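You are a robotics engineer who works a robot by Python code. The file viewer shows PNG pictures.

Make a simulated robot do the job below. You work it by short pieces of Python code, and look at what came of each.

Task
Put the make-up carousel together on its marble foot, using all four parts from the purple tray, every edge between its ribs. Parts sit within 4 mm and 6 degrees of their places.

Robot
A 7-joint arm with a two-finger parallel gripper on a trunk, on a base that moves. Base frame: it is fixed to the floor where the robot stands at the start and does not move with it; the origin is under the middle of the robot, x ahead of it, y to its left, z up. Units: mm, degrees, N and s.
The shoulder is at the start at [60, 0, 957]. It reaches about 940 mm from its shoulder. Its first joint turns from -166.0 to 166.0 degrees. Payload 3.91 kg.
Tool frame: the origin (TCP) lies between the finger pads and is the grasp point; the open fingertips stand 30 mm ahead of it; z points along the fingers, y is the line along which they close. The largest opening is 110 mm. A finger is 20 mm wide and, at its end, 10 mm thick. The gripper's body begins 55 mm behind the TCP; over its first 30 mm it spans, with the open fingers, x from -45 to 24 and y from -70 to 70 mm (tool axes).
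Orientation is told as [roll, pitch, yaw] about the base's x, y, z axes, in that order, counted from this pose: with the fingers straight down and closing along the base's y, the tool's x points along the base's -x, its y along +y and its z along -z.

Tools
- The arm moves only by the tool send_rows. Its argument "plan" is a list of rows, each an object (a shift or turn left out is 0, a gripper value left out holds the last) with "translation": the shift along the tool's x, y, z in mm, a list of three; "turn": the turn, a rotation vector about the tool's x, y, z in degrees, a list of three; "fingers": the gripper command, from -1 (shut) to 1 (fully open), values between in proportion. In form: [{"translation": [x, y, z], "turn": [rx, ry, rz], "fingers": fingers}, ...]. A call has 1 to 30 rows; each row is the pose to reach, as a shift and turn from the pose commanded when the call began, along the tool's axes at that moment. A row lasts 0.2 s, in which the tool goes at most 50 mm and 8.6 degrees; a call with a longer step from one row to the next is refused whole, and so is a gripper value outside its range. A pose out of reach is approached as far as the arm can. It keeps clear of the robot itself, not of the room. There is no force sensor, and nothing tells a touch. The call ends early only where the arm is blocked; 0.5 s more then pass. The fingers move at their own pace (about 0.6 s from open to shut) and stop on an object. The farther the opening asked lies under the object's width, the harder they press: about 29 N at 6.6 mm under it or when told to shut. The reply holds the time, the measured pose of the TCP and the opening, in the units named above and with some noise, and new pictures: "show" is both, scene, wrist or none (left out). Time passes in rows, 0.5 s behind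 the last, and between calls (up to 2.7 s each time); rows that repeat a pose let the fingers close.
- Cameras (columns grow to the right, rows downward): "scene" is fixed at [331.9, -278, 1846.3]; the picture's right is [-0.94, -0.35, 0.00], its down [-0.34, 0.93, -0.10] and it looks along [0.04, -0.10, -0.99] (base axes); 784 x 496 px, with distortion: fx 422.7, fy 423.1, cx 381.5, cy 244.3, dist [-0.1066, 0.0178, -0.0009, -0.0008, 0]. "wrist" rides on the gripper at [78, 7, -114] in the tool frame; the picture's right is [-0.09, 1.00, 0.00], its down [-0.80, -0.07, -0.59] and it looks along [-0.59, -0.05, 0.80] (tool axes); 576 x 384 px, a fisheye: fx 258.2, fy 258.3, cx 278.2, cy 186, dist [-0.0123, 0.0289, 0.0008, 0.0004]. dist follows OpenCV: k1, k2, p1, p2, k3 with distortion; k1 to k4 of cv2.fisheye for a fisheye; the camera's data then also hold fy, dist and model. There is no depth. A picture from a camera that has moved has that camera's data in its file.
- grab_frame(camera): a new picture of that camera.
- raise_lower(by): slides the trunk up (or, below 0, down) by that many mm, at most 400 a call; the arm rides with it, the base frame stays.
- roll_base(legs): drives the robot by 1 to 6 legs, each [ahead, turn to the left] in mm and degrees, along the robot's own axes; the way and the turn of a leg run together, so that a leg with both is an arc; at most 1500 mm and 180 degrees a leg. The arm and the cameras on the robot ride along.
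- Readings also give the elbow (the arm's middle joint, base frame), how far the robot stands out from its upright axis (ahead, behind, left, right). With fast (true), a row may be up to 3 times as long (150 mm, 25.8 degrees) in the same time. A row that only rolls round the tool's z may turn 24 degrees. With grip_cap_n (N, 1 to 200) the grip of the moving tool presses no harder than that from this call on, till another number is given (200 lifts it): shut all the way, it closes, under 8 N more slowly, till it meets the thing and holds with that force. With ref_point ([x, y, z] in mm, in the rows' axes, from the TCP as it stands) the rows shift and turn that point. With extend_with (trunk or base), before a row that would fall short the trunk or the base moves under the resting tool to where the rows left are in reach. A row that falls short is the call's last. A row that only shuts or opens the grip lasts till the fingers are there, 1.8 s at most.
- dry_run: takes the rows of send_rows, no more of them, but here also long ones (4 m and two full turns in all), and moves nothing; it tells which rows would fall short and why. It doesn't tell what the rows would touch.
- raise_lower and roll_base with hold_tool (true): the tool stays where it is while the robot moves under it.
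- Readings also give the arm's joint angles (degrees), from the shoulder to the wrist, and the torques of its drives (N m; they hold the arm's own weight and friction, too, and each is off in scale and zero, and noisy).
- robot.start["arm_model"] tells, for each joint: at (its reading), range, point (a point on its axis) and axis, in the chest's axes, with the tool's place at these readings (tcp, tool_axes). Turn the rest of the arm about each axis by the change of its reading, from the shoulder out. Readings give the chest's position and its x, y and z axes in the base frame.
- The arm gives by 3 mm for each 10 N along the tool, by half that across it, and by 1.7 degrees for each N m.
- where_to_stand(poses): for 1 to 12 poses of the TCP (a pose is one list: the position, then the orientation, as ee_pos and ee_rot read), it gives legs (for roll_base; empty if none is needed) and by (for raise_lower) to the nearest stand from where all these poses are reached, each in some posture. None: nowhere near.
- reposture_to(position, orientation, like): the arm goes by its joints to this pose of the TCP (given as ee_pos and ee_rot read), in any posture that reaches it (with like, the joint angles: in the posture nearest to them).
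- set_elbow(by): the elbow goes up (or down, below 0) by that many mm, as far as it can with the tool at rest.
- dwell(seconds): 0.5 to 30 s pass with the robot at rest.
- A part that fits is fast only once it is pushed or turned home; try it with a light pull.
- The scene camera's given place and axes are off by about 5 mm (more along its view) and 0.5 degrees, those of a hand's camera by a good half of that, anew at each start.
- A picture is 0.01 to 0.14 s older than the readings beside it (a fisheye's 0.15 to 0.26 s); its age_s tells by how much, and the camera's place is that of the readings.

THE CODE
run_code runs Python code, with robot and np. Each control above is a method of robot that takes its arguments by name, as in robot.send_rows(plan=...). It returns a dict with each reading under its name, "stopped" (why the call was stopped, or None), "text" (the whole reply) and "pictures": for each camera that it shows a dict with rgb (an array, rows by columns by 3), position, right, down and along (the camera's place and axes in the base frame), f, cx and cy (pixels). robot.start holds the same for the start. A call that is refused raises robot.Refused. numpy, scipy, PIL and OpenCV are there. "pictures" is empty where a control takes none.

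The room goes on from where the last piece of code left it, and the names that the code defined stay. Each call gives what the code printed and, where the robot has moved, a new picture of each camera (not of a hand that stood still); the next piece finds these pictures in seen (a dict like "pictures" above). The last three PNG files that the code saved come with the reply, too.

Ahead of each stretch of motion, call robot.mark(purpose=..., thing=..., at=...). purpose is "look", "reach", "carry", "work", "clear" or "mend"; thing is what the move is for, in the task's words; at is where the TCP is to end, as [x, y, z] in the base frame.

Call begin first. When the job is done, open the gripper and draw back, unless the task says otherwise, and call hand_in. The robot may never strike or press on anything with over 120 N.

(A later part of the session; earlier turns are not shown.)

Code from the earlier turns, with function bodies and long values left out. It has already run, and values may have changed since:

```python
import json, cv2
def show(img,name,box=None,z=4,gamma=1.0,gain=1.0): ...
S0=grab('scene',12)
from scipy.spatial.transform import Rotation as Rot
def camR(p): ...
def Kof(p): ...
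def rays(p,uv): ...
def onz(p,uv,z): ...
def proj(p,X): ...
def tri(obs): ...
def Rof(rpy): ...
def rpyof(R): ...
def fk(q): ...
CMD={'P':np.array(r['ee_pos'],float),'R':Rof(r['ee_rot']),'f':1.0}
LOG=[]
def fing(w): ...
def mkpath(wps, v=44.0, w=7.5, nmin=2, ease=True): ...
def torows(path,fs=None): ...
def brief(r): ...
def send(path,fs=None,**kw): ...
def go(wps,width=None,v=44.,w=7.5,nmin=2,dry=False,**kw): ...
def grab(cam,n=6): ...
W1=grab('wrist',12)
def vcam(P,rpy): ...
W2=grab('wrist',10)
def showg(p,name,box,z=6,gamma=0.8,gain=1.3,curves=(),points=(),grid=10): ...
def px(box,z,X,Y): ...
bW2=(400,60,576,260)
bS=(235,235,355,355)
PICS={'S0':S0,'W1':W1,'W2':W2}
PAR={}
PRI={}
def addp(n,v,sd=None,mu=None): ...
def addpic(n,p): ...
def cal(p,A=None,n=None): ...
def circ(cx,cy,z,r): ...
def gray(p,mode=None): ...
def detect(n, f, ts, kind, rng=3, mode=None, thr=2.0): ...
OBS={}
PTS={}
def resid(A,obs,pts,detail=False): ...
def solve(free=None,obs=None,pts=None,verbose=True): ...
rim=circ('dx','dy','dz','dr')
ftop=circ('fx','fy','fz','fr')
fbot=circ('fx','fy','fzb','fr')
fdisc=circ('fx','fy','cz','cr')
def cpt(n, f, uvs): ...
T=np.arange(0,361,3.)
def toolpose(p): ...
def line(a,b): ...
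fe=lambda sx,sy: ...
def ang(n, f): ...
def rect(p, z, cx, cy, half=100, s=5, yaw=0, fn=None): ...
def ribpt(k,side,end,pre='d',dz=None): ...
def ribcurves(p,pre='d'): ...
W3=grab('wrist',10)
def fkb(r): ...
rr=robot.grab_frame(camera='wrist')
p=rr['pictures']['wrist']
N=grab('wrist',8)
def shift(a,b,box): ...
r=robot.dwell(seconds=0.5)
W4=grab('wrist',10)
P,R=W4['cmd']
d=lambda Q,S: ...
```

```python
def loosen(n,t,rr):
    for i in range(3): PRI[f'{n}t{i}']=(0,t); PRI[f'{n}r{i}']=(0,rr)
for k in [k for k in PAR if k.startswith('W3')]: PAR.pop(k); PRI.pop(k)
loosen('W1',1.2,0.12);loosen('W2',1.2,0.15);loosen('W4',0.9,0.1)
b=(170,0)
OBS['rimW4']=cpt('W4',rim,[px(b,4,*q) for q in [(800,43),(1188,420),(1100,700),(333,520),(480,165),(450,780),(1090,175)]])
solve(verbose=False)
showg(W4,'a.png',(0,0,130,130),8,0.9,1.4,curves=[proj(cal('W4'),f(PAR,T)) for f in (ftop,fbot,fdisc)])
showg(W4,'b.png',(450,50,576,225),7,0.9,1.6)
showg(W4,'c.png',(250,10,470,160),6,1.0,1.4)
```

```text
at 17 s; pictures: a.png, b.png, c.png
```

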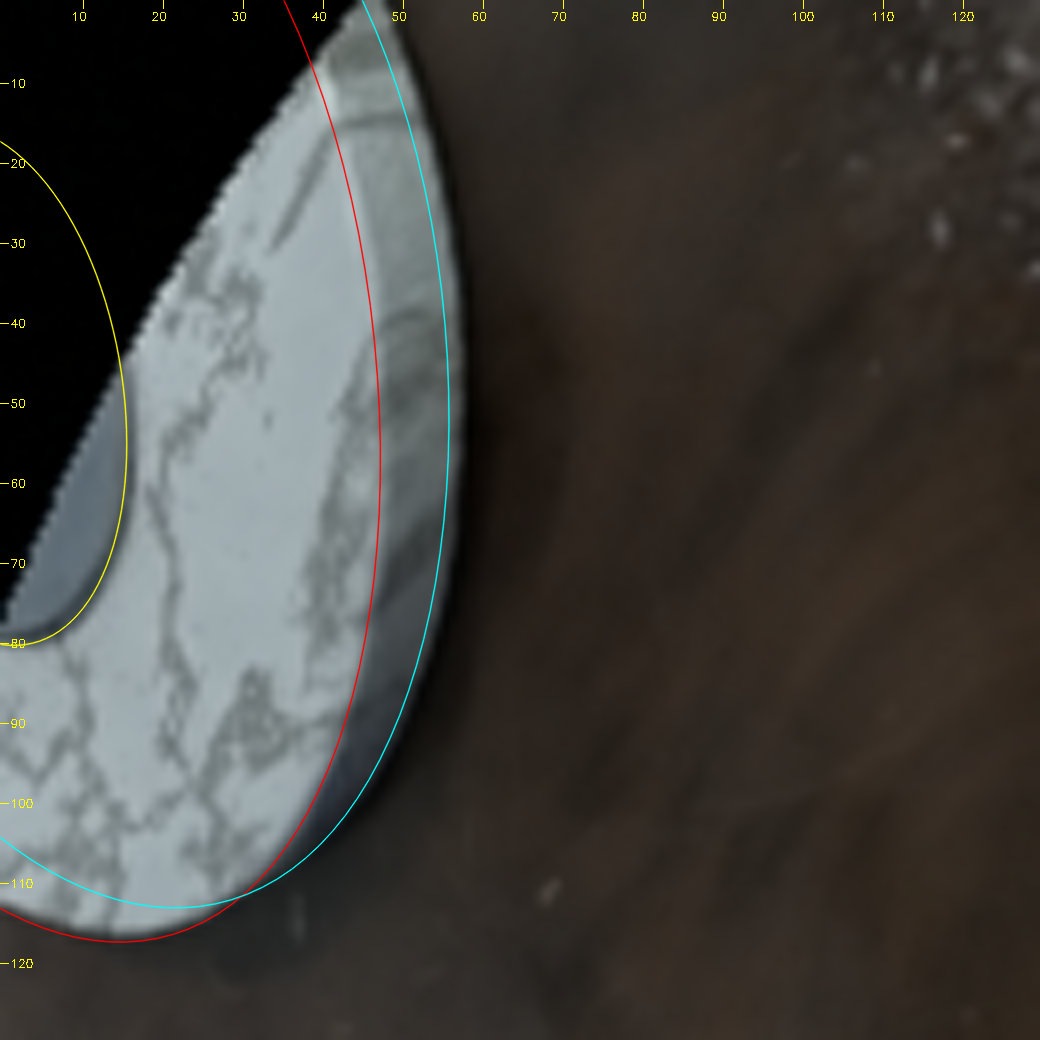

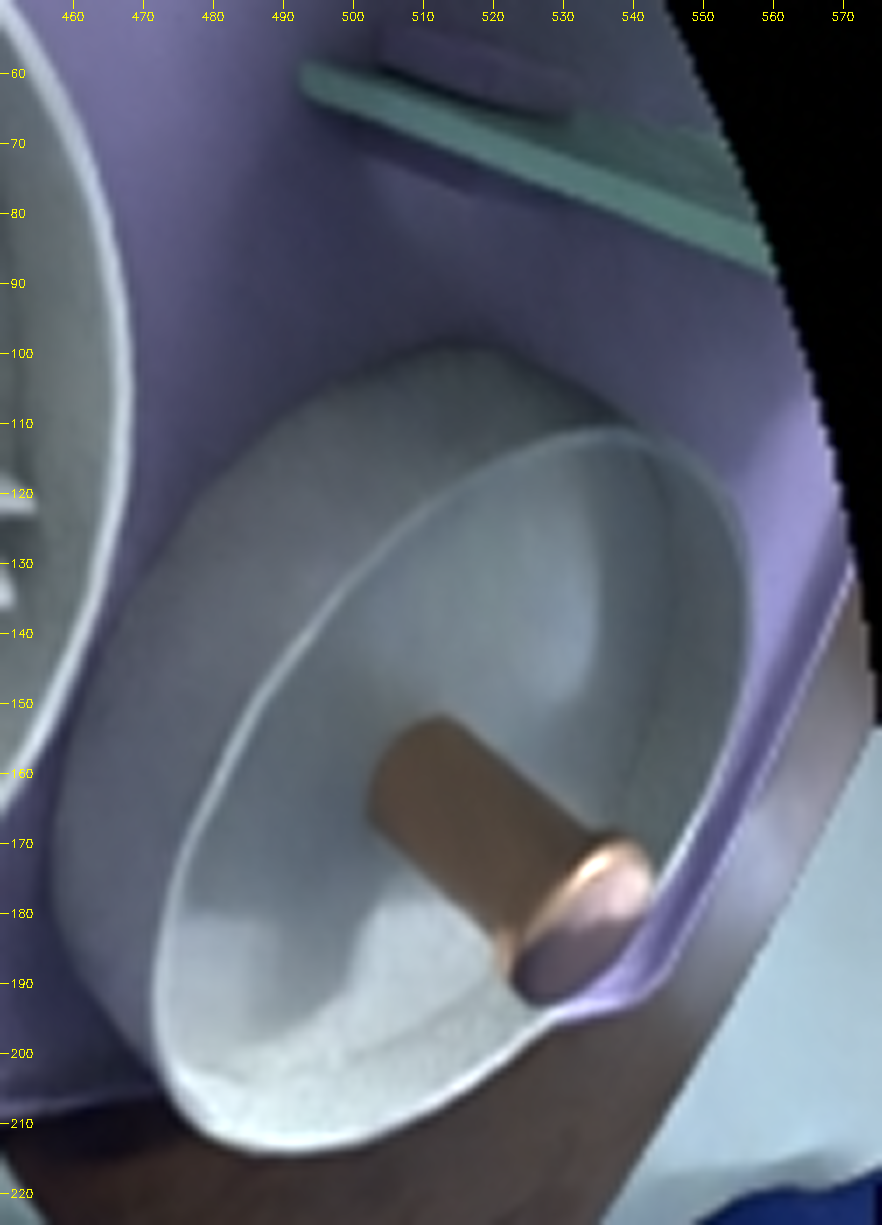

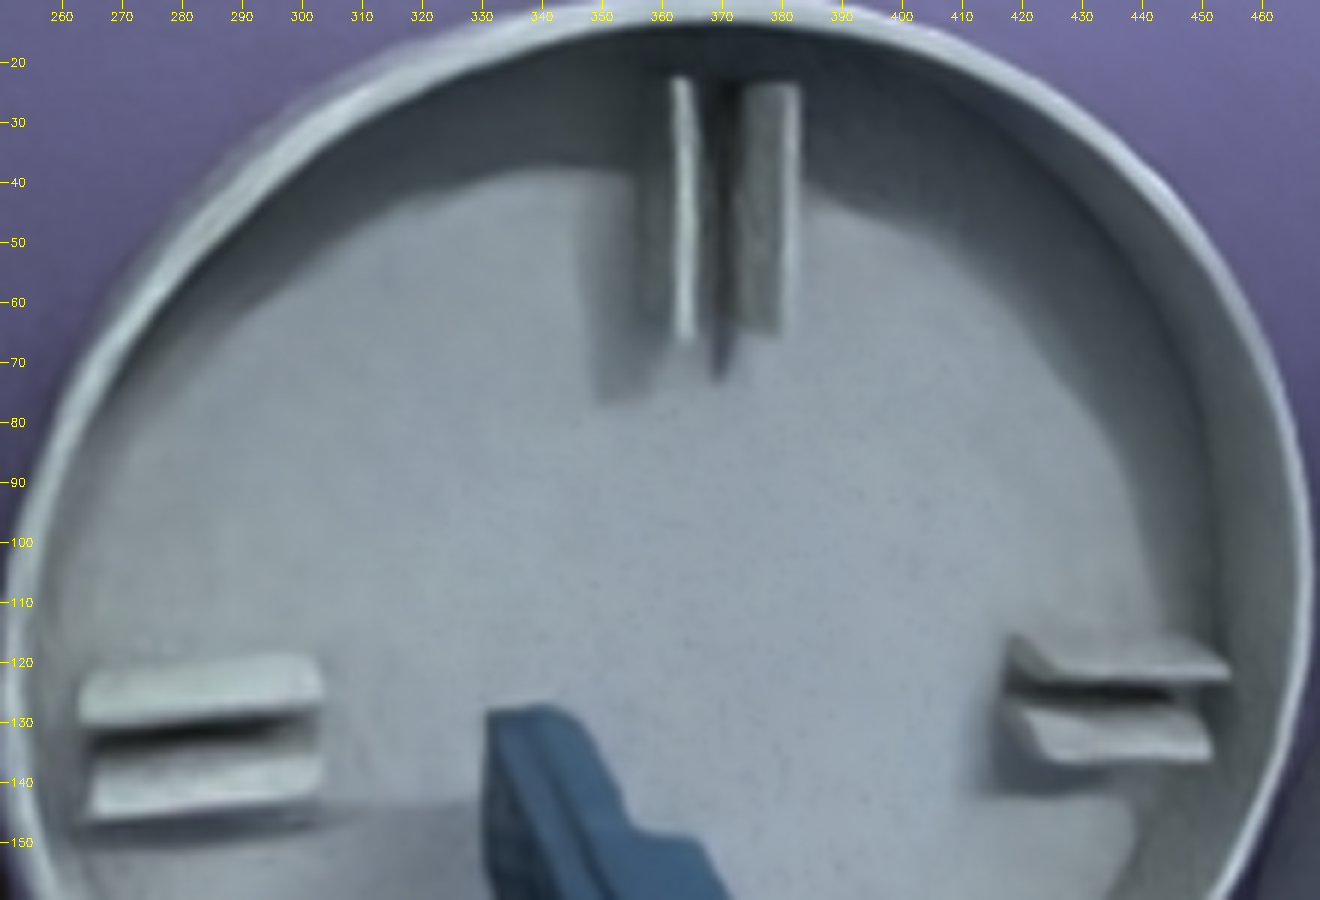

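```python
b=(250,10)
RP4=[(2,1,'r2',(682,78)),(2,1,'r1',(686,338)),(2,-1,'r2',(794,85)),(2,-1,'r1',(783,335)),(3,-1,'r2',(80,720)),(3,-1,'r1',(324,697)),(3,1,'r2',(88,815)),(3,1,'r1',(324,793)),(1,1,'r2',(1232,678)),(1,-1,'r2',(1212,757)),(1,-1,'r1',(1048,758))]
for i,(k,sd,e,q) in enumerate(RP4): PTS[f'rib4_{i}']=('W4',ribpt(k,sd,e),np.array(px(b,6,*q)),0.8)
for k,v in dict(lx=606,ly=-226,lz=818,lr=64,lzb=779,dzf=800).items(): addp(k,v)
lrim=circ('lx','ly','lz','lr'); lbot=circ('lx','ly','lzb',lambda A:A['lr']+1.3); dfl=circ('dx','dy','dzf',lambda A:A['dr']-1.3)
b4=(450,50)
for it in range(3):
    OBS['lW4']=cpt('W4',lrim,[px(b4,7,*q) for q in [(600,428),(748,600),(700,820),(450,1100),(290,1145),(162,990),(260,700),(420,515)]])
    OBS['lbW4']=cpt('W4',lbot,[px(b4,7,*q) for q in [(450,343),(250,450),(52,860)]])
    OBS['lS']=cpt('S0',lrim,[px((235,235),9,*q) for q in [(330,98),(570,320),(340,550),(108,320),(165,160),(500,155),(175,485)]])
    OBS['lW1']=cpt('W1',lrim,[px((456,165),12,*q) for q in [(930,830),(980,878),(1100,838),(1000,660),(1120,495)]])
    OBS['dfW4']=cpt('W4',dfl,[px(b,6,*q) for q in [(1218,560),(1195,380),(1100,235)]]+[px((170,0),4,*q) for q in [(550,790),(420,690)]])
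    ts=np.arange(0,360,5.);u=proj(cal('W4'),rim(PAR,ts)); ts=ts[u[:,1]<192]
    OBS['rimW4']=('W4',rim,detect('W4',rim,ts,'r',2),0.5)
    OBS['ftW4']=cpt('W4',ftop,[px((0,0),8,*q) for q in [(110,936),(30,915),(230,903),(330,745),(375,590),(368,290),(335,140)]])
    OBS['fbW4']=cpt('W4',fbot,[px((0,0),8,*q) for q in [(465,400),(445,200),(455,550),(400,720)]])
    solve(verbose=it==2)
for n in ('W1','W2','W4'): print(n,[round(PAR[f'{n}{a}{i}'],2) for a in 'tr' for i in range(3)], np.round(cal(n)['position']-cal(PICS[n])['position'],1))
```

```text
{'wt0': '-1.51~0.42', 'wr0': '-0.24~0.15', 'wt1': '2.14~0.60', 'wr1': '-0.09~0.14', 'wt2': '1.15~1.21', 'wr2': '0.45~0.11', 'st0': '-0.02~3.37', 'sr0': '0.46~0.19', 'st1': '-2.51~3.42', 'sr1': '0.12~0.18', 'st2': '5.47~4.22', 'sr2': '-0.05~0.15', 'dx': '521.62~1.17', 'dy': '-403.98~0.82', 'dz': '820.26~1.72', 'dr': '79.12~0.42', 'dzb': '783.18~1.95', 'fx': '337.24~0.95', 'fy': '-683.59~1.11', 'fz': '794.56~1.75', 'fr': '71.09~0.35', 'fzb': '781.29~1.85', 'cz': '796.23~1.77', 'cr': '30.87~0.19', 'tz': '30.08~0.68', 'tw': '9.80~0.18', 'ty': '55.16~0.36', 'dth': '-11.27~0.21', 'rg': '5.77~0.17', 'r1': '45.43~0.34', 'r2': '71.86~0.45', 'rz': '815.41~1.76', 'lx': '599.37~1.76', 'ly': '-237.64~1.72', 'lz': '812.77~1.97', 'lr': '62.27~0.52', 'lzb': '784.68~2.27', 'dzf': '802.81~1.88'}
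{'rimW1': (45, np.float64(0.16), np.float64(0.23)), 'rimW2': (61, np.float64(0.02), np.float64(0.29)), 'rimS': (45, np.float64(0.01), np.float64(0.22)), 'dbW1': (3, np.float64(-0.0), np.float64(0.08)), 'ftW1': (30, np.float64(-0.07), np.float64(0.17)), 'fbW1': (17, np.float64(0.15), np.float64(0.63)), 'fdW1': (31, np.float64(0.08), np.float64(0.58)), 'ftW2': (3, np.float64(0.32), np.float64(0.55)), 'ftS': (21, np.float64(-0.0), np.float64(0.18)), 'fbS': (16, np.float64(0.17), np.float64(0.28)), 'feL': (12, np.float64(-0.01), np.float64(0.12)), 'feR': (12, np.float64(0.01), np.float64(0.16)), 'fdS': (22, np.float64(-0.27), np.float64(0.44)), 'rimW4': (50, np.float64(-0.13), np.float64(0.72)), 'lW4': (8, np.float64(0.06), np.float64(0.47)), 'lbW4': (3, np.float64(-0.02), np.float64(0.13)), 'lS': (7, np.float64(-0.39), np.float64(0.69)), 'lW1': (5, np.float64(0.32), np.float64(0.17)), 'dfW4': (5, np.float64(0.2), np.float64(0.84)), 'ftW4': (7, np.float64(0.1), np.float64(0.34)), 'fbW4': (4, np.float64(-0.06), np.float64(0.46)), 'tipa': [-0.3, -0.1], 'tipb': [-0.0, -0.3], 'tipc': [0.0, 0.2], 'tipd': [-0.1, 0.3], 'rib0': [0.0, -0.2], 'rib1': [-0.4, -0.2], 'rib2': [-0.0, -0.6], 'rib3': [-0.8, 1.6], 'rib4': [-0.0, 0.2], 'rib5': [0.1, 0.3], 'rib6': [-0.1, -0.0], 'rib7': [0.6, -0.3], 'rib8': [0.1, 0.0], 'rib9': [0.3, 0.2], 'rib10': [0.7, 0.0], 'rib11': [0.6, -0.3], 'rib12': [0.1, -0.4], 'rib13': [-0.6, 0.0], 'rib14': [-0.1, -1.0], 'rib15': [2.7, 0.7], 'rib16': [-0.3, -0.2], 'rib17': [-1.1, 0.2], 'rib4_0': [0.6, 0.1], 'rib4_1': [-0.1, -1.0], 'rib4_2': [0.2, -0.2], 'rib4_3': [1.1, -0.2], 'rib4_4': [0.3, -0.0], 'rib4_5': [-0.2, 0.5], 'rib4_6': [1.0, -0.5], 'rib4_7': [0.6, 0.0], 'rib4_8': [-0.0, -0.6], 'rib4_9': [0.2, -0.3], 'rib4_10': [-0.1, 0.1]}
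W1 [np.float64(-0.46), np.float64(0.24), np.float64(0.4), np.float64(-0.05), np.float64(0.01), np.float64(0.26)] [ 0.2 -0.6 -0.2]
W2 [np.float64(-0.77), np.float64(-1.07), np.float64(-1.19), np.float64(0.05), np.float64(-0.02), np.float64(-0.13)] [-1.4 -1.   0.3]
W4 [np.float64(1.16), np.float64(0.22), np.float64(0.2), np.float64(-0.01), np.float64(0.02), np.float64(-0.07)] [ 0.6  1.  -0. ]
at 17 s; pictures: none, as the robot has not moved
```

```python
robot.mark(purpose='reach',thing='round dish on the purple tray',at=[510,-465,837])
def close(path,f=-1.0,n=1,**kw):
    fs=[None]*len(path)+[f]*n
    return send(path+[path[-1]]*n,fs,**kw)
path=mkpath([([510.1,-465.2,837],[0,0,-11.3])],v=12,nmin=3)
r=close(path+[path[-1]])
W5=grab('wrist',8); addpic('W5',W5); loosen('W5',0.9,0.1)
showg(W5,'a.png',(200,0,530,230),4,1.0,1.3,curves=[proj(cal('W5'),rim(PAR,T))]+ribcurves(cal('W5')))
```

```text
t 19.1 pos [509.1, -467.4, 835.0] rot [0.1, 0.0, -11.2] w 35.5 stopped None
  q [20.3, 36.5, 38.1, 104.7, -28.9, 48.9, 15.1] tau [0.34, -18.42, 2.96, -6.1, 0.12, -0.15, -0.01] chest z 956.7
  meas-cmd [-1.  -2.2 -2. ] [ 0.1  -0.02  0.1 ]
at 19 s; pictures: scene, wrist, a.png
```

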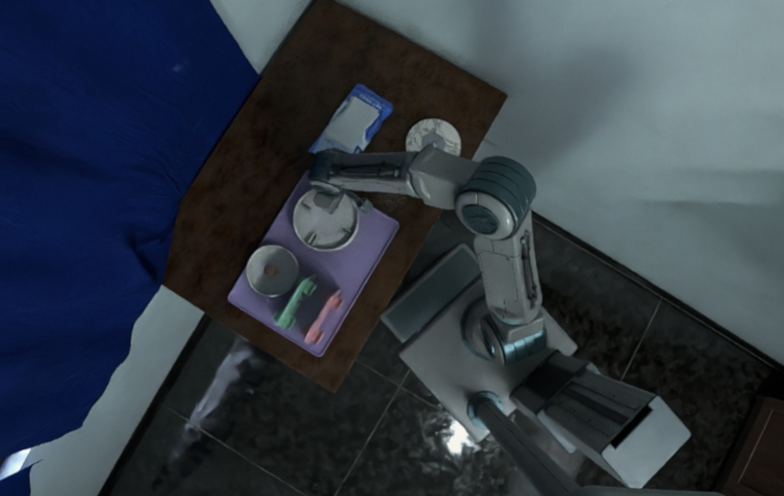

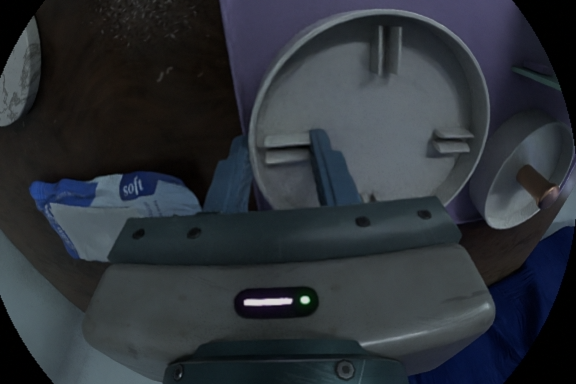

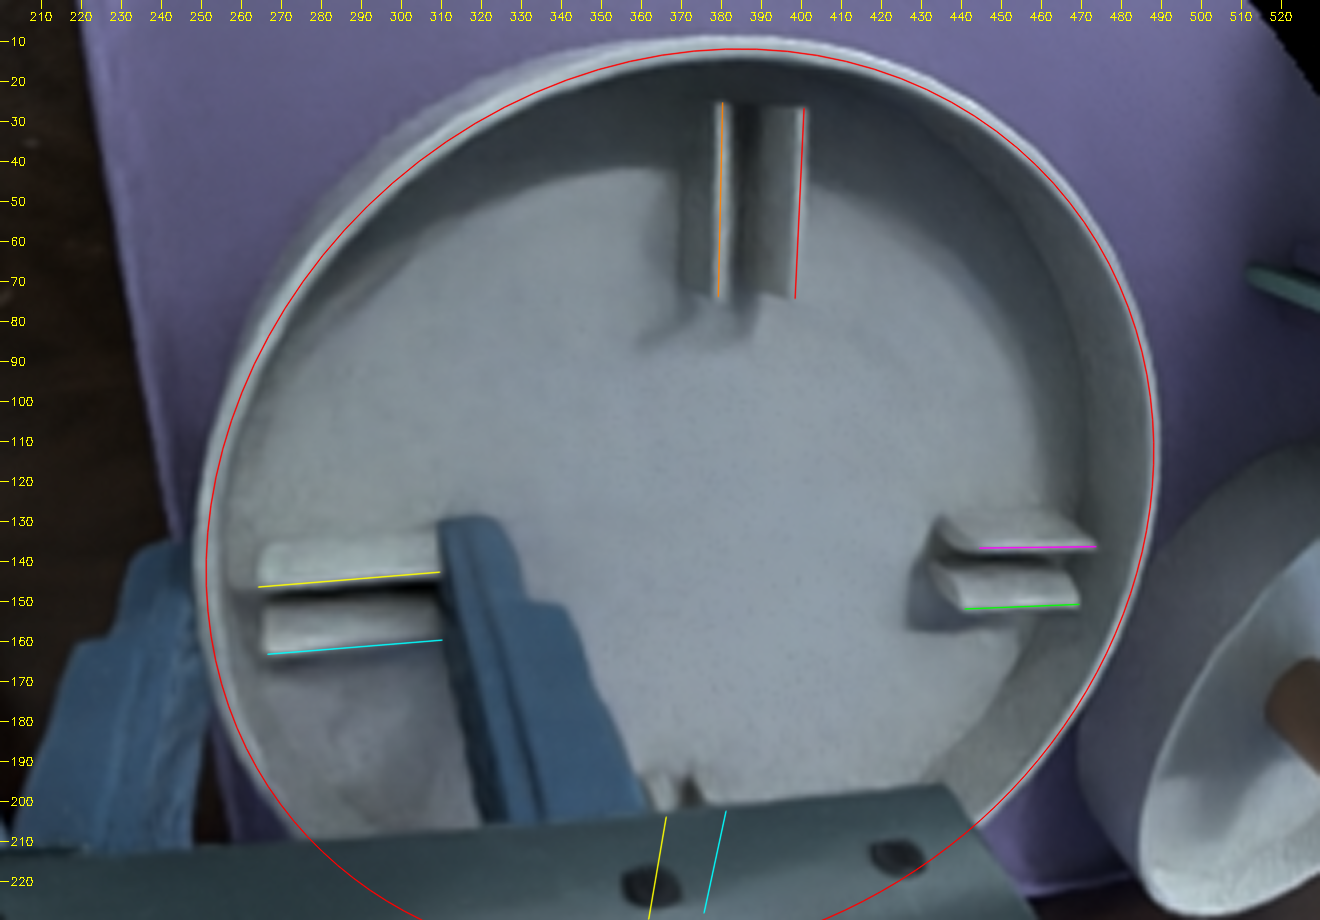

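```python
def tail(path,P0=None,R0_=None):
    # replace the last step by a soft landing so that the picture is taken at rest
    Pa,Ra=path[-2] if len(path)>1 else (CMD['P'],CMD['R']); Pb,Rb=path[-1]
    rv=Rot.from_matrix(Ra.T@Rb).as_rotvec()
    return path[:-1]+[(Pa+(Pb-Pa)*u,Ra@Rot.from_rotvec(rv*u).as_matrix()) for u in (0.8,0.97,1.0)]
def go(wps,width=None,v=44.,w=7.5,nmin=2,dry=False,soft=True,**kw):
    path=mkpath(wps,v,w,nmin)
    if soft: path=tail(path)
    fs=None if width is None else [fing(width)]*len(path)
    if dry:
        print(len(path),robot.dry_run(plan=torows(path,fs))['text']); return
    return send(path,fs,**kw)
def look(n,k=10):
    p=grab('wrist',k); addpic(n,p); loosen(n,0.9,0.1); globals()[n]=p
    P,R=p['cmd']; d=lambda Q,S:(np.round(Q-P,1).tolist(),np.round(np.degrees(Rot.from_matrix(S@R.T).as_rotvec()),2).tolist())
    print('  cam',d(*toolpose(p)),'fk',d(*fkb(LOG[-1]))); return p
robot.mark(purpose='carry',thing='round dish onto the marble foot',at=[326,-745,850])
o=[0,0,-11.3]
r=go([([508,-467,868],o),([480,-510,893],o),([398,-637,886],o)],v=32)
look('W6')
showg(W6,'a.png',(100,0,530,230),3,0.9,1.3,curves=[proj(cal('W6'),f(PAR,T)) for f in (ftop,fdisc)]+[proj(cal('W5'),rim(PAR,T))])
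```

```text
t 21.8 pos [398.0, -637.5, 883.3] rot [0.0, 0.0, -11.2] w 35.5 stopped None
  q [46.1, 31.1, 40.2, 104.0, -24.4, 53.9, -12.0] tau [-0.48, -17.5, 2.84, -7.37, -0.02, -0.11, 0.06] chest z 956.5
  meas-cmd [ 0.  -0.5 -2.7] [ 0.  -0.   0.1]
  cam ([-1.0, 0.9, -1.9], [-0.1, 0.13, 0.06]) fk ([-0.6, 0.2, -2.8], [0.03, 0.06, 0.08])
at 22 s; pictures: scene, wrist, a.png
```

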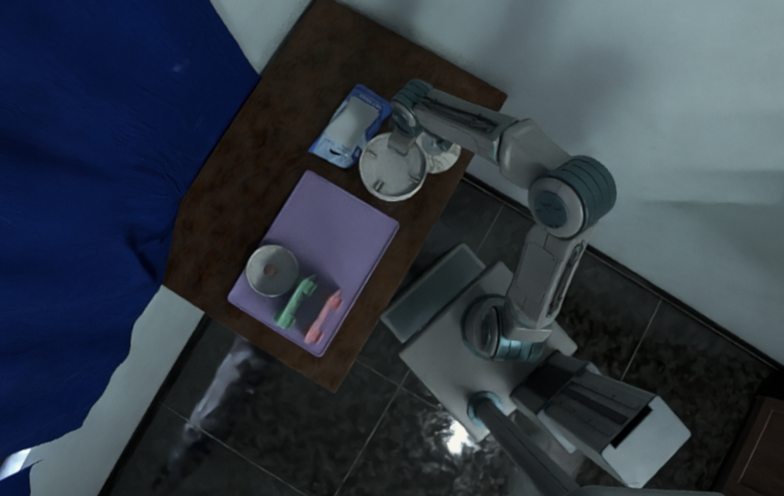

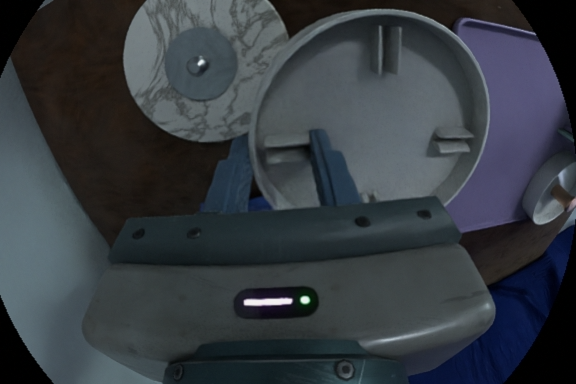

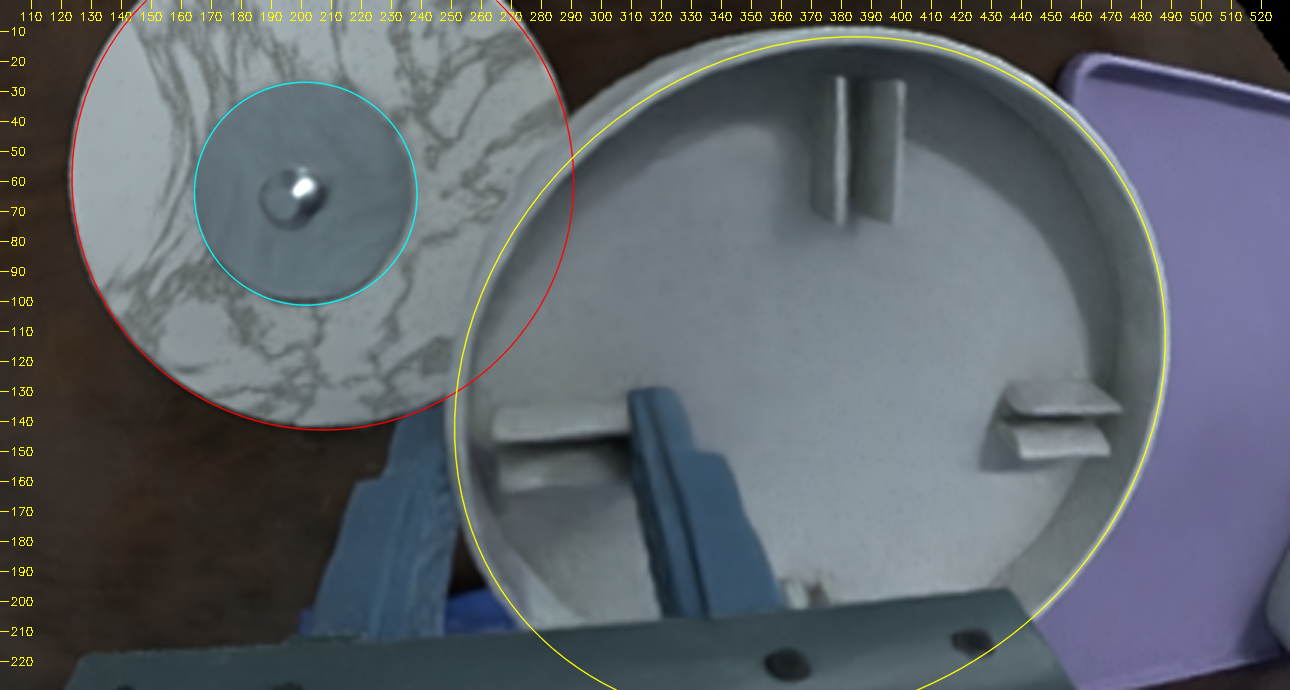

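```python
S1=grab('scene',8); addpic('S1',S1)
for k,v in dict(ex=PAR['dx']-111.5,ey=PAR['dy']-170,ez=PAR['dz']+48.5).items(): addp(k,v)
rim6=circ('ex','ey','ez','dr')
def edges(key,n,f,ts,kind,rng=2,sg=0.5,mask=None,**kw):
    ts=np.array(ts,float)
    if mask is not None:
        u=proj(cal(n),f(PAR,ts)); ts=ts[mask(u[:,0],u[:,1])]
    OBS[key]=(n,f,detect(n,f,ts,kind,rng,**kw),sg)
A5=np.arange(0,360,5.)
for it in range(3):
    edges('rimW5','W5',rim,A5,'r',2,0.5,lambda u,v:(v<192)&~((u<270)&(v>125)))
    edges('rimW6','W6',rim6,A5,'r',3,0.5,lambda u,v:(v<192)&(u>295))
    edges('ftW6','W6',ftop,A5,'e',2,0.4,lambda u,v:(u<228))
    edges('fdW6','W6',fdisc,np.arange(0,360,10),'e',2,0.5)
    edges('rimS1','S1',rim6,np.arange(0,360,8),'r',2,0.4,lambda u,v:(v>150))
    solve(verbose=it==2)
for n in ('W1','W2','W4','W5','W6'): print(n,np.round(cal(n)['position']-cal(PICS[n])['position'],1))
print('shift',PAR['fx']-PAR['ex'],PAR['fy']-PAR['ey'],'drop',PAR['ez']-(PAR['dz']-PAR['dzb'])-PAR['cz'])
showg(W6,'a.png',(150,15,260,115),9,0.9,1.3,curves=[proj(cal('W6'),f(PAR,T)) for f in (fdisc,circ('fx','fy','cz',7),circ('fx','fy',812,7))])
showg(W1,'b.png',(250,120,330,195),9,0.9,1.3,curves=[proj(cal('W1'),f(PAR,T)) for f in (fdisc,circ('fx','fy','cz',7),circ('fx','fy',812,7))])
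```

```text
{'wt0': '-1.74~0.39', 'wr0': '-0.36~0.13', 'wt1': '1.81~0.58', 'wr1': '-0.01~0.13', 'wt2': '1.16~1.21', 'wr2': '0.43~0.11', 'st0': '-1.23~3.07', 'sr0': '0.32~0.18', 'st1': '-4.65~3.27', 'sr1': '0.18~0.17', 'st2': '2.59~3.67', 'sr2': '-0.09~0.15', 'dx': '522.05~0.97', 'dy': '-403.38~0.66', 'dz': '819.12~1.53', 'dr': '79.53~0.35', 'dzb': '781.93~1.77', 'fx': '337.11~0.80', 'fy': '-684.09~0.87', 'fz': '793.09~1.57', 'fr': '71.33~0.31', 'fzb': '779.94~1.68', 'cz': '794.99~1.61', 'cr': '30.93~0.17', 'tz': '30.08~0.68', 'tw': '9.79~0.18', 'ty': '55.15~0.36', 'dth': '-11.22~0.21', 'rg': '5.81~0.17', 'r1': '45.67~0.32', 'r2': '72.23~0.40', 'rz': '814.20~1.57', 'lx': '599.90~1.55', 'ly': '-236.40~1.54', 'lz': '811.94~1.80', 'lr': '62.56~0.50', 'lzb': '783.80~2.10', 'dzf': '801.59~1.70', 'ex': '408.95~0.79', 'ey': '-570.62~0.67', 'ez': '867.29~1.58'}
{'rimW1': (45, np.float64(0.17), np.float64(0.23)), 'rimW2': (61, np.float64(0.02), np.float64(0.28)), 'rimS': (45, np.float64(0.06), np.float64(0.2)), 'dbW1': (3, np.float64(-0.0), np.float64(0.08)), 'ftW1': (30, np.float64(-0.1), np.float64(0.16)), 'fbW1': (17, np.float64(0.16), np.float64(0.63)), 'fdW1': (31, np.float64(0.06), np.float64(0.57)), 'ftW2': (3, np.float64(0.28), np.float64(0.56)), 'ftS': (21, np.float64(-0.01), np.float64(0.19)), 'fbS': (16, np.float64(0.18), np.float64(0.27)), 'feL': (12, np.float64(-0.01), np.float64(0.13)), 'feR': (12, np.float64(0.01), np.float64(0.16)), 'fdS': (22, np.float64(-0.28), np.float64(0.45)), 'rimW4': (50, np.float64(-0.14), np.float64(0.7)), 'lW4': (8, np.float64(0.04), np.float64(0.5)), 'lbW4': (3, np.float64(-0.01), np.float64(0.1)), 'lS': (7, np.float64(-0.36), np.float64(0.72)), 'lW1': (5, np.float64(0.3), np.float64(0.15)), 'dfW4': (5, np.float64(0.22), np.float64(0.86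)), 'ftW4': (7, np.float64(0.1), np.float64(0.32)), 'fbW4': (4, np.float64(-0.13), np.float64(0.46)), 'rimW5': (36, np.float64(0.03), np.float64(0.7)), 'rimW6': (33, np.float64(-0.0), np.float64(0.76)), 'ftW6': (32, np.float64(0.02), np.float64(0.33)), 'fdW6': (31, np.float64(-0.01), np.float64(0.76)), 'rimS1': (30, np.float64(-0.27), np.float64(0.64)), 'tipa': [-0.3, -0.1], 'tipb': [-0.1, -0.4], 'tipc': [0.1, 0.2], 'tipd': [-0.1, 0.3], 'rib0': [0.1, -0.2], 'rib1': [-0.4, -0.2], 'rib2': [0.0, -0.6], 'rib3': [-0.8, 1.6], 'rib4': [-0.0, 0.1], 'rib5': [0.1, 0.3], 'rib6': [-0.1, -0.1], 'rib7': [0.6, -0.3], 'rib8': [0.1, -0.0], 'rib9': [0.2, 0.1], 'rib10': [0.7, 0.0], 'rib11': [0.6, -0.4], 'rib12': [0.1, -0.4], 'rib13': [-0.6, 0.1], 'rib14': [-0.1, -1.0], 'rib15': [2.7, 0.7], 'rib16': [-0.3, -0.2], 'rib17': [-1.2, 0.3], 'rib4_0': [0.7, 0.1], 'rib4_1': [-0.0, -1.0], 'rib4_2': [0.2, -0.2], 'rib4_3': [1.2, -0.2], 'rib4_4': [0.3, 0.0], 'rib4_5': [-0.2, 0.5], 'rib4_6': [1.0, -0.4], 'rib4_7': [0.6, 0.0], 'rib4_8': [-0.1, -0.7], 'rib4_9': [0.1, -0.3], 'rib4_10': [-0.1, 0.0]}
W1 [-0.3 -1.  -0.9]
W2 [-1.6 -0.8  0.3]
W4 [ 0.6  1.4 -0.4]
W5 [ 0.3 -0.9  0.3]
W6 [0.  0.7 0.5]
shift -71.84281041905422 -113.46536568732347 drop 35.11637687671225
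at 22 s; pictures: a.png, b.png
```

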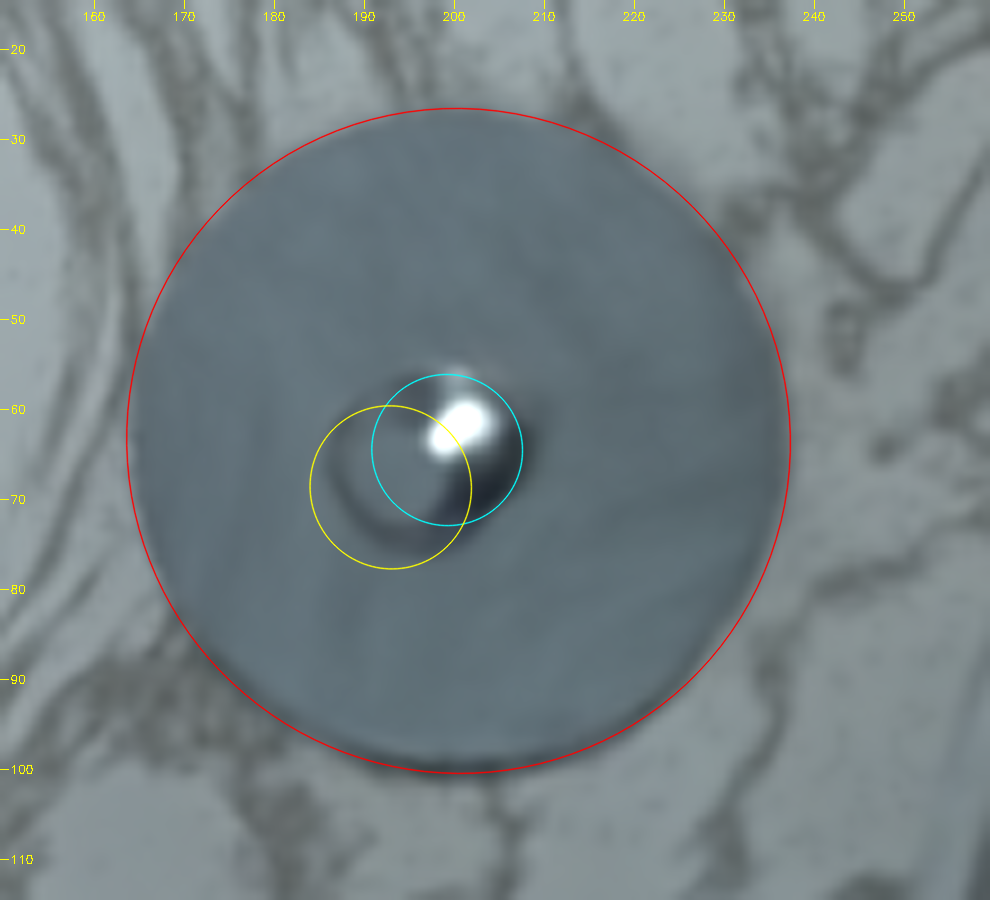

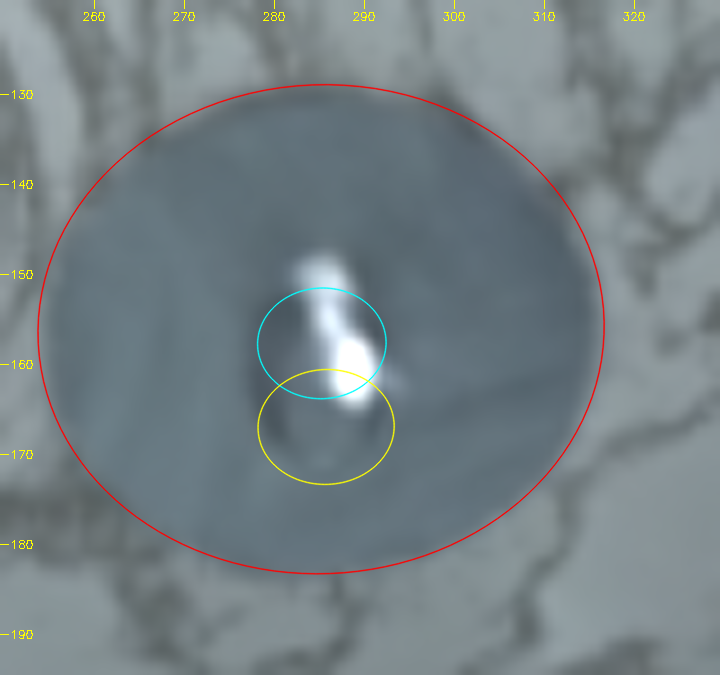

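```python
r=go([([335,-736,884],o),([326.0,-750.0,873],o)],v=32)
look('W7')
S2=grab('scene',8); addpic('S2',S2)
showg(W7,'a.png',(0,0,576,240),2.5,0.7,1.4,grid=20) if False else show(W7['rgb'],'a.png',(0,0,576,260),2.5,0.7,1.4)
showg(S2,'b.png',(385,90,485,190),9,0.9,1.3,curves=[proj(cal('S2'),circ('fx','fy',PAR['ez']-13,'dr')(PAR,T))])
```

```text
t 23.9 pos [324.2, -751.8, 871.5] rot [0.0, 0.1, -11.2] w 35.5 stopped None
  q [56.2, 37.4, 37.4, 95.4, -26.4, 56.4, -26.3] tau [-0.23, -20.69, 3.05, -7.7, 0.09, 0.06, 0.07] chest z 957.0
  meas-cmd [-1.8 -1.8 -1.5] [0.02 0.1  0.1 ]
  cam ([-2.1, -0.8, -3.9], [0.01, 0.15, 0.0]) fk ([-1.4, -1.8, -3.5], [0.04, 0.13, 0.08])
at 24 s; pictures: scene, wrist, a.png, b.png
```

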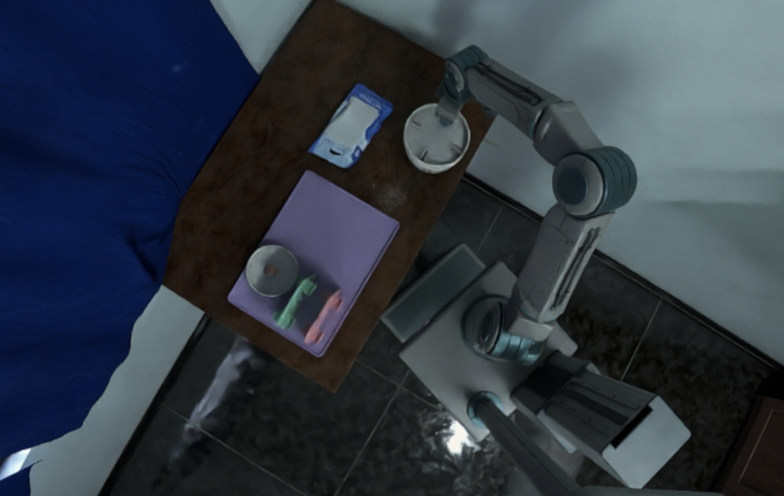

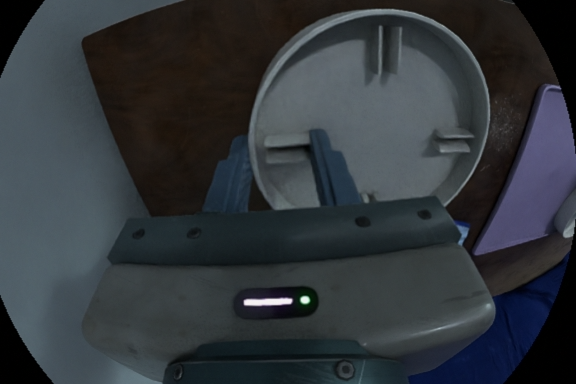

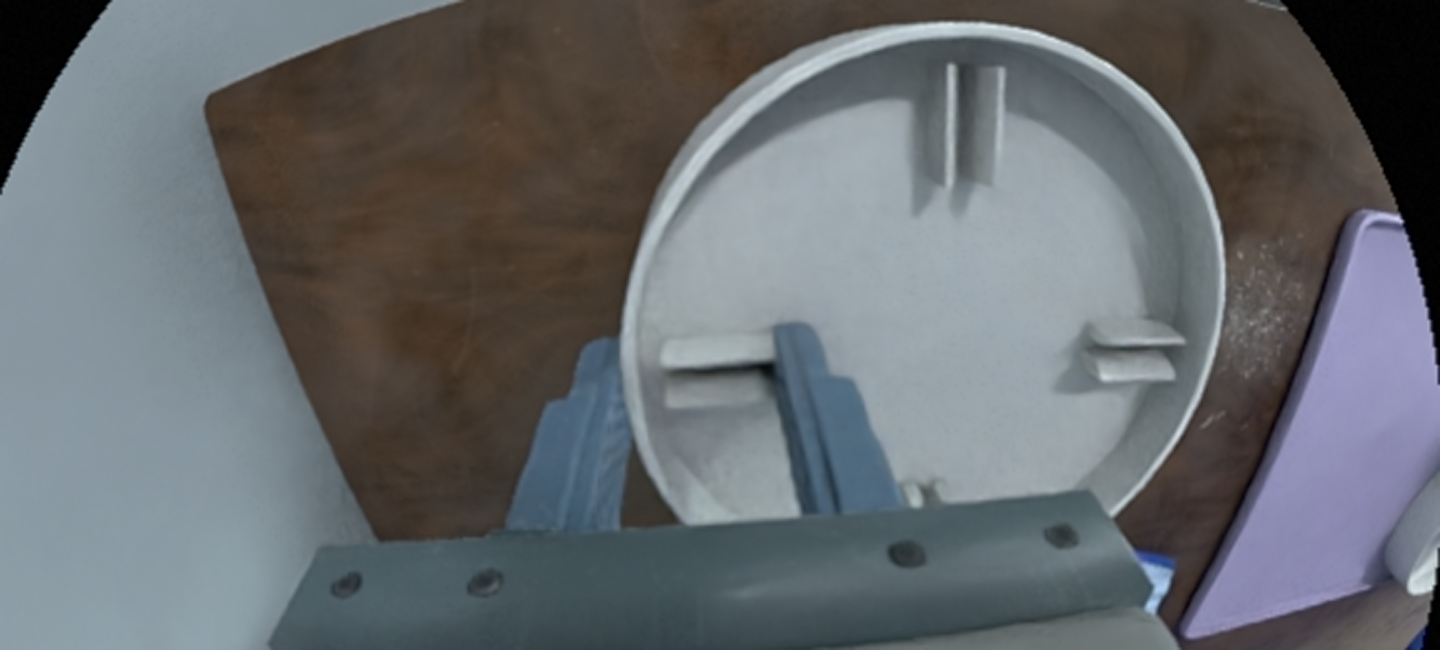

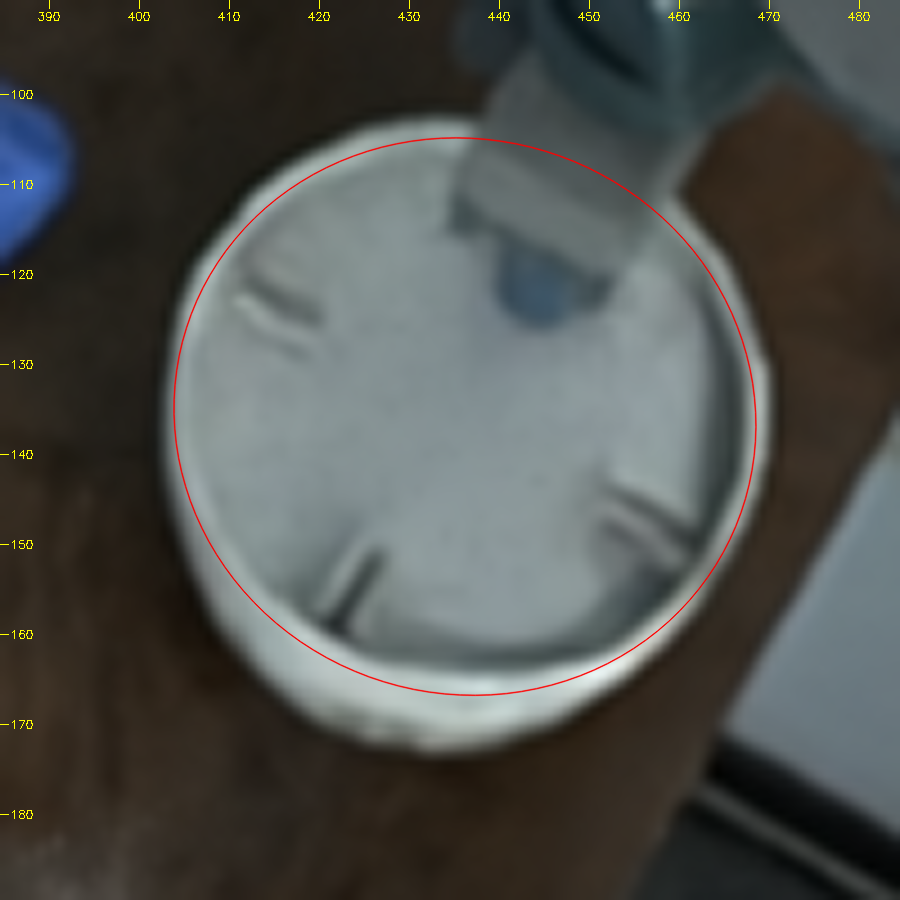

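```python
for k,v in dict(gx=PAR['ex']-73.2,gy=PAR['ey']-114.7).items(): addp(k,v)
addp('gz',PAR['ez']-13.5,0.5)
rim7=circ('gx','gy','gz','dr')
for it in range(2):
    edges('rimS2','S2',rim7,np.arange(0,360,6),'r',1.5,0.4,lambda u,v:(v<152)&~((u>433)&(u<463)&(v<118)))
    solve(free=['gx','gy','gz'],obs=['rimS2'],pts=[],verbose=it==1)
print(PAR['fx']-PAR['gx'],PAR['fy']-PAR['gy'], 'bottom',PAR['gz']-(PAR['dz']-PAR['dzb']))
showg(S2,'b.png',(385,90,485,190),9,0.9,1.3,curves=[proj(cal('S2'),rim7(PAR,T))],points=[OBS['rimS2'][2][:,1:3]])
```

```text
{'gx': '337.18~0.35', 'gy': '-686.99~0.64', 'gz': '853.74~0.50'}
{'rimS2': (31, np.float64(0.08), np.float64(0.15))}
-0.06825486015571869 2.9042224084810186 bottom 816.5559037697741
at 24 s; pictures: b.png
```

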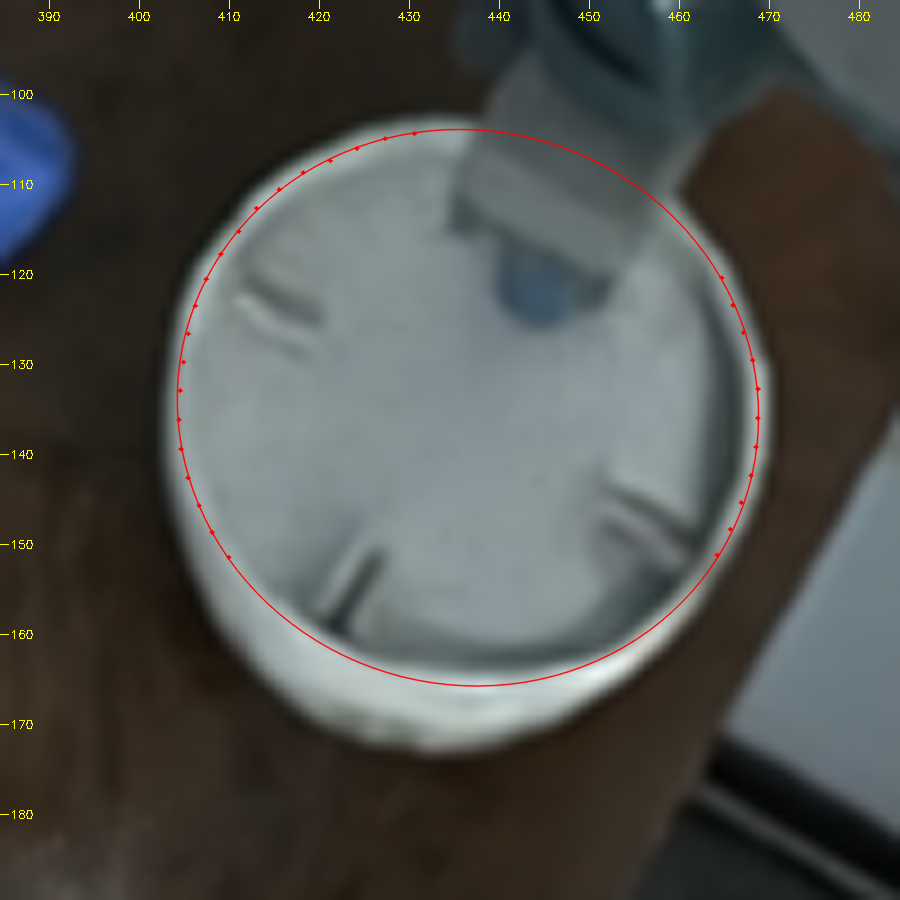

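```python
path=[(np.array(p,float),Rof(o)) for p in ([326.6,-748.5,871.5],[326.8,-748,868],[326.8,-748,864],[326.8,-748,860],[326.8,-748,856],[326.8,-748,853],[326.8,-748,851.3],[326.8,-748,851])]
r=send(path)
look('W8')
print(shift(W7,W8,(355,15,480,165)),shift(W7,W8,(262,125,308,170)))
showg(W8,'a.png',(200,0,530,230),4,1.0,1.3,curves=[proj(cal('W5'),rim(PAR,T))]+ribcurves(cal('W5')))
```

```text
t 25.7 pos [325.7, -747.1, 849.8] rot [0.5, 0.4, -11.1] w 35.5 stopped None
  q [55.3, 38.9, 36.3, 96.4, -27.2, 54.5, -25.5] tau [0.07, -20.01, 3.03, -8.43, -0.24, -0.99, 0.28] chest z 957.0
  meas-cmd [-1.1  0.9 -1.2] [0.57 0.3  0.2 ]
  cam ([-2.1, 0.9, -1.6], [0.48, 0.46, 0.18]) fk ([-1.9, -0.6, -1.5], [0.51, 0.4, 0.14])
(array([ 0.15, -0.05], dtype=float32), 0.997) (array([-0.16,  0.01], dtype=float32), 0.9949)
at 26 s; pictures: scene, wrist, a.png
```

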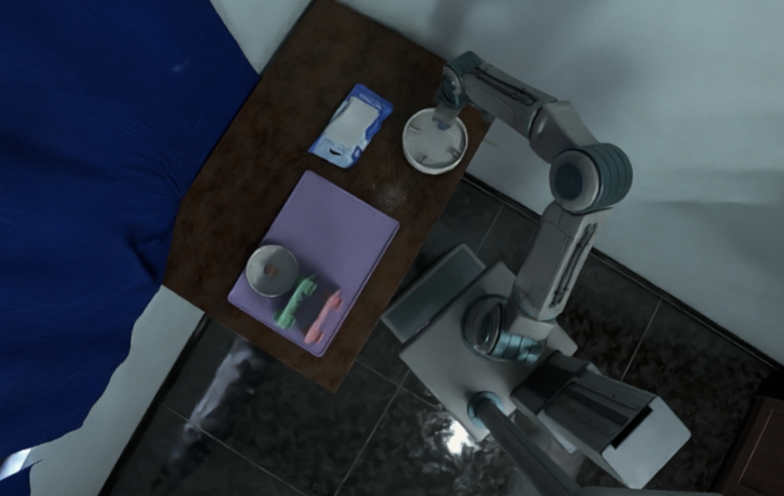

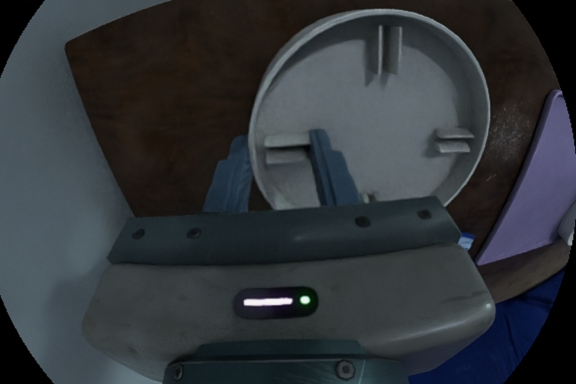

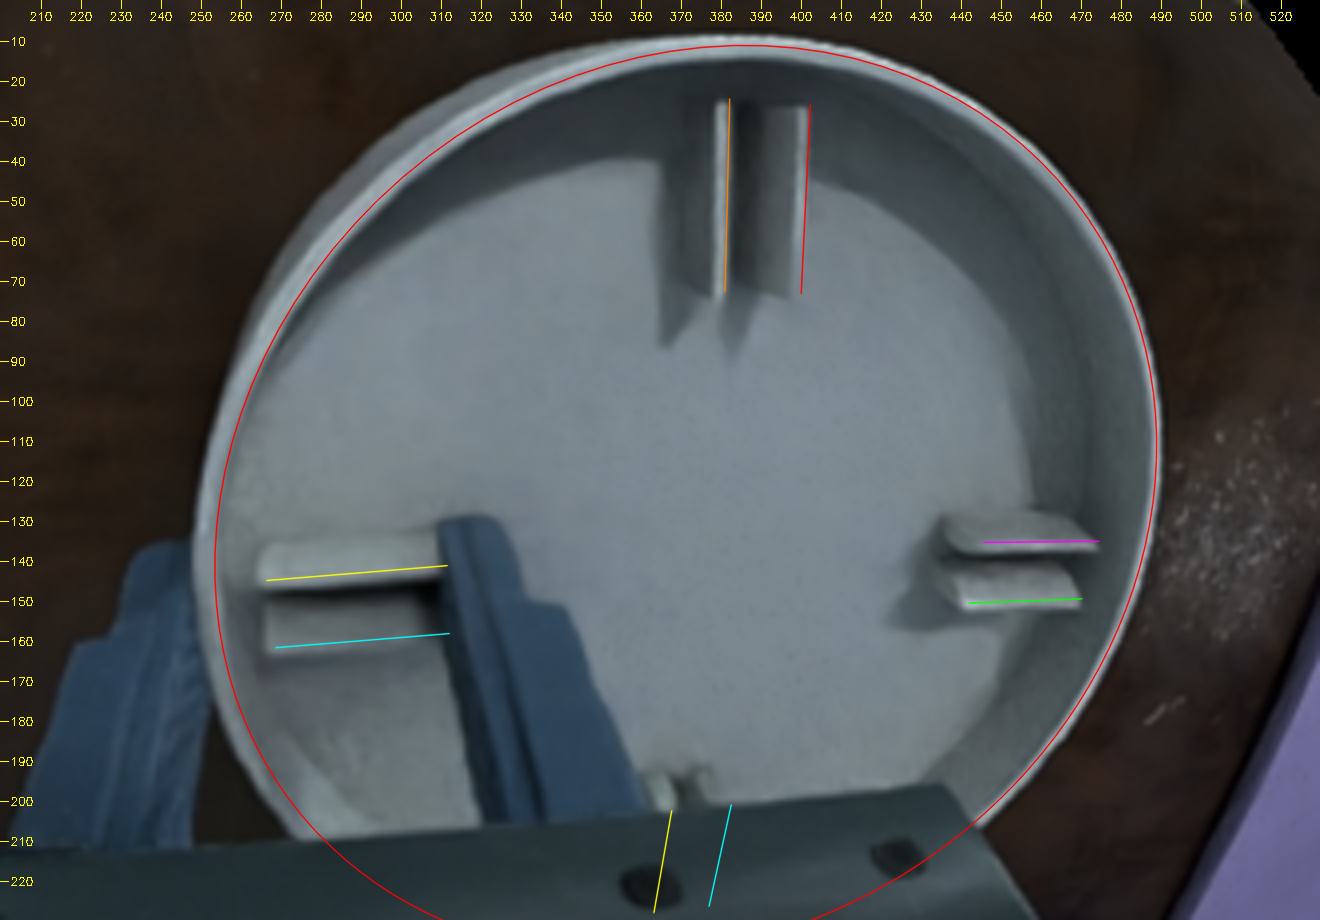

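```python
cS=cal('S0');c2=cal('W2');c1=cal('W1');c4=cal('W4');c5=cal('W5')
print('pink top far',tri([(c2,px(bW2,6,1030,740)),(cS,px(bS,9,645,970))]))
print('pink top near',tri([(c2,px(bW2,6,830,522)),(cS,px(bS,9,850,590))]))
print('pink bot near',tri([(c2,px(bW2,6,255,150)),(cS,px(bS,9,945,492))]),onz(c2,px(bW2,6,255,150),783))
print('green top far',tri([(c2,px(bW2,6,795,1015)),(cS,px(bS,9,385,810))]))
print('green top near',tri([(c2,px(bW2,6,535,895)),(cS,px(bS,9,615,410))]))
print('green bot near',tri([(c2,px(bW2,6,95,430)),(cS,px(bS,9,738,355)),(c1,px((436,90),6,708,455)),(c4,px((450,50),7,302,78))]))
showg(W2,'a.png',(430,70,576,195),9,0.8,1.4)
showg(W2,'b.png',(405,120,545,240),9,0.8,1.4)
showg(S0,'c.png',(265,265,355,355),12,0.8,1.5)
```

```text
pink top far (array([ 448.17035778, -123.41051023,  923.42003768]), [[1.2, -2.0], [-1.1, -0.5]])
pink top near (array([ 432.10998754, -225.01296089,  919.18485195]), [[-0.0, 0.1], [0.0, 0.0]])
pink bot near (array([ 430.44596894, -251.14737316,  781.20990307]), [[-0.3, 0.9], [0.4, 0.1]]) [[ 429.16514453 -252.58134937  783.        ]]
green top far (array([ 518.63398761, -136.73643062,  924.42816489]), [[0.4, -0.5], [-0.3, -0.2]])
green top near (array([ 501.04927736, -245.74290687,  922.81000849]), [[0.2, -0.2], [-0.1, -0.1]])
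green bot near (array([ 497.22402243, -265.71179635,  783.00909761]), [[-0.6, 0.0], [0.6, 0.6], [0.1, 0.3], [0.2, 1.5]])
at 26 s; pictures: a.png, b.png, c.png
```

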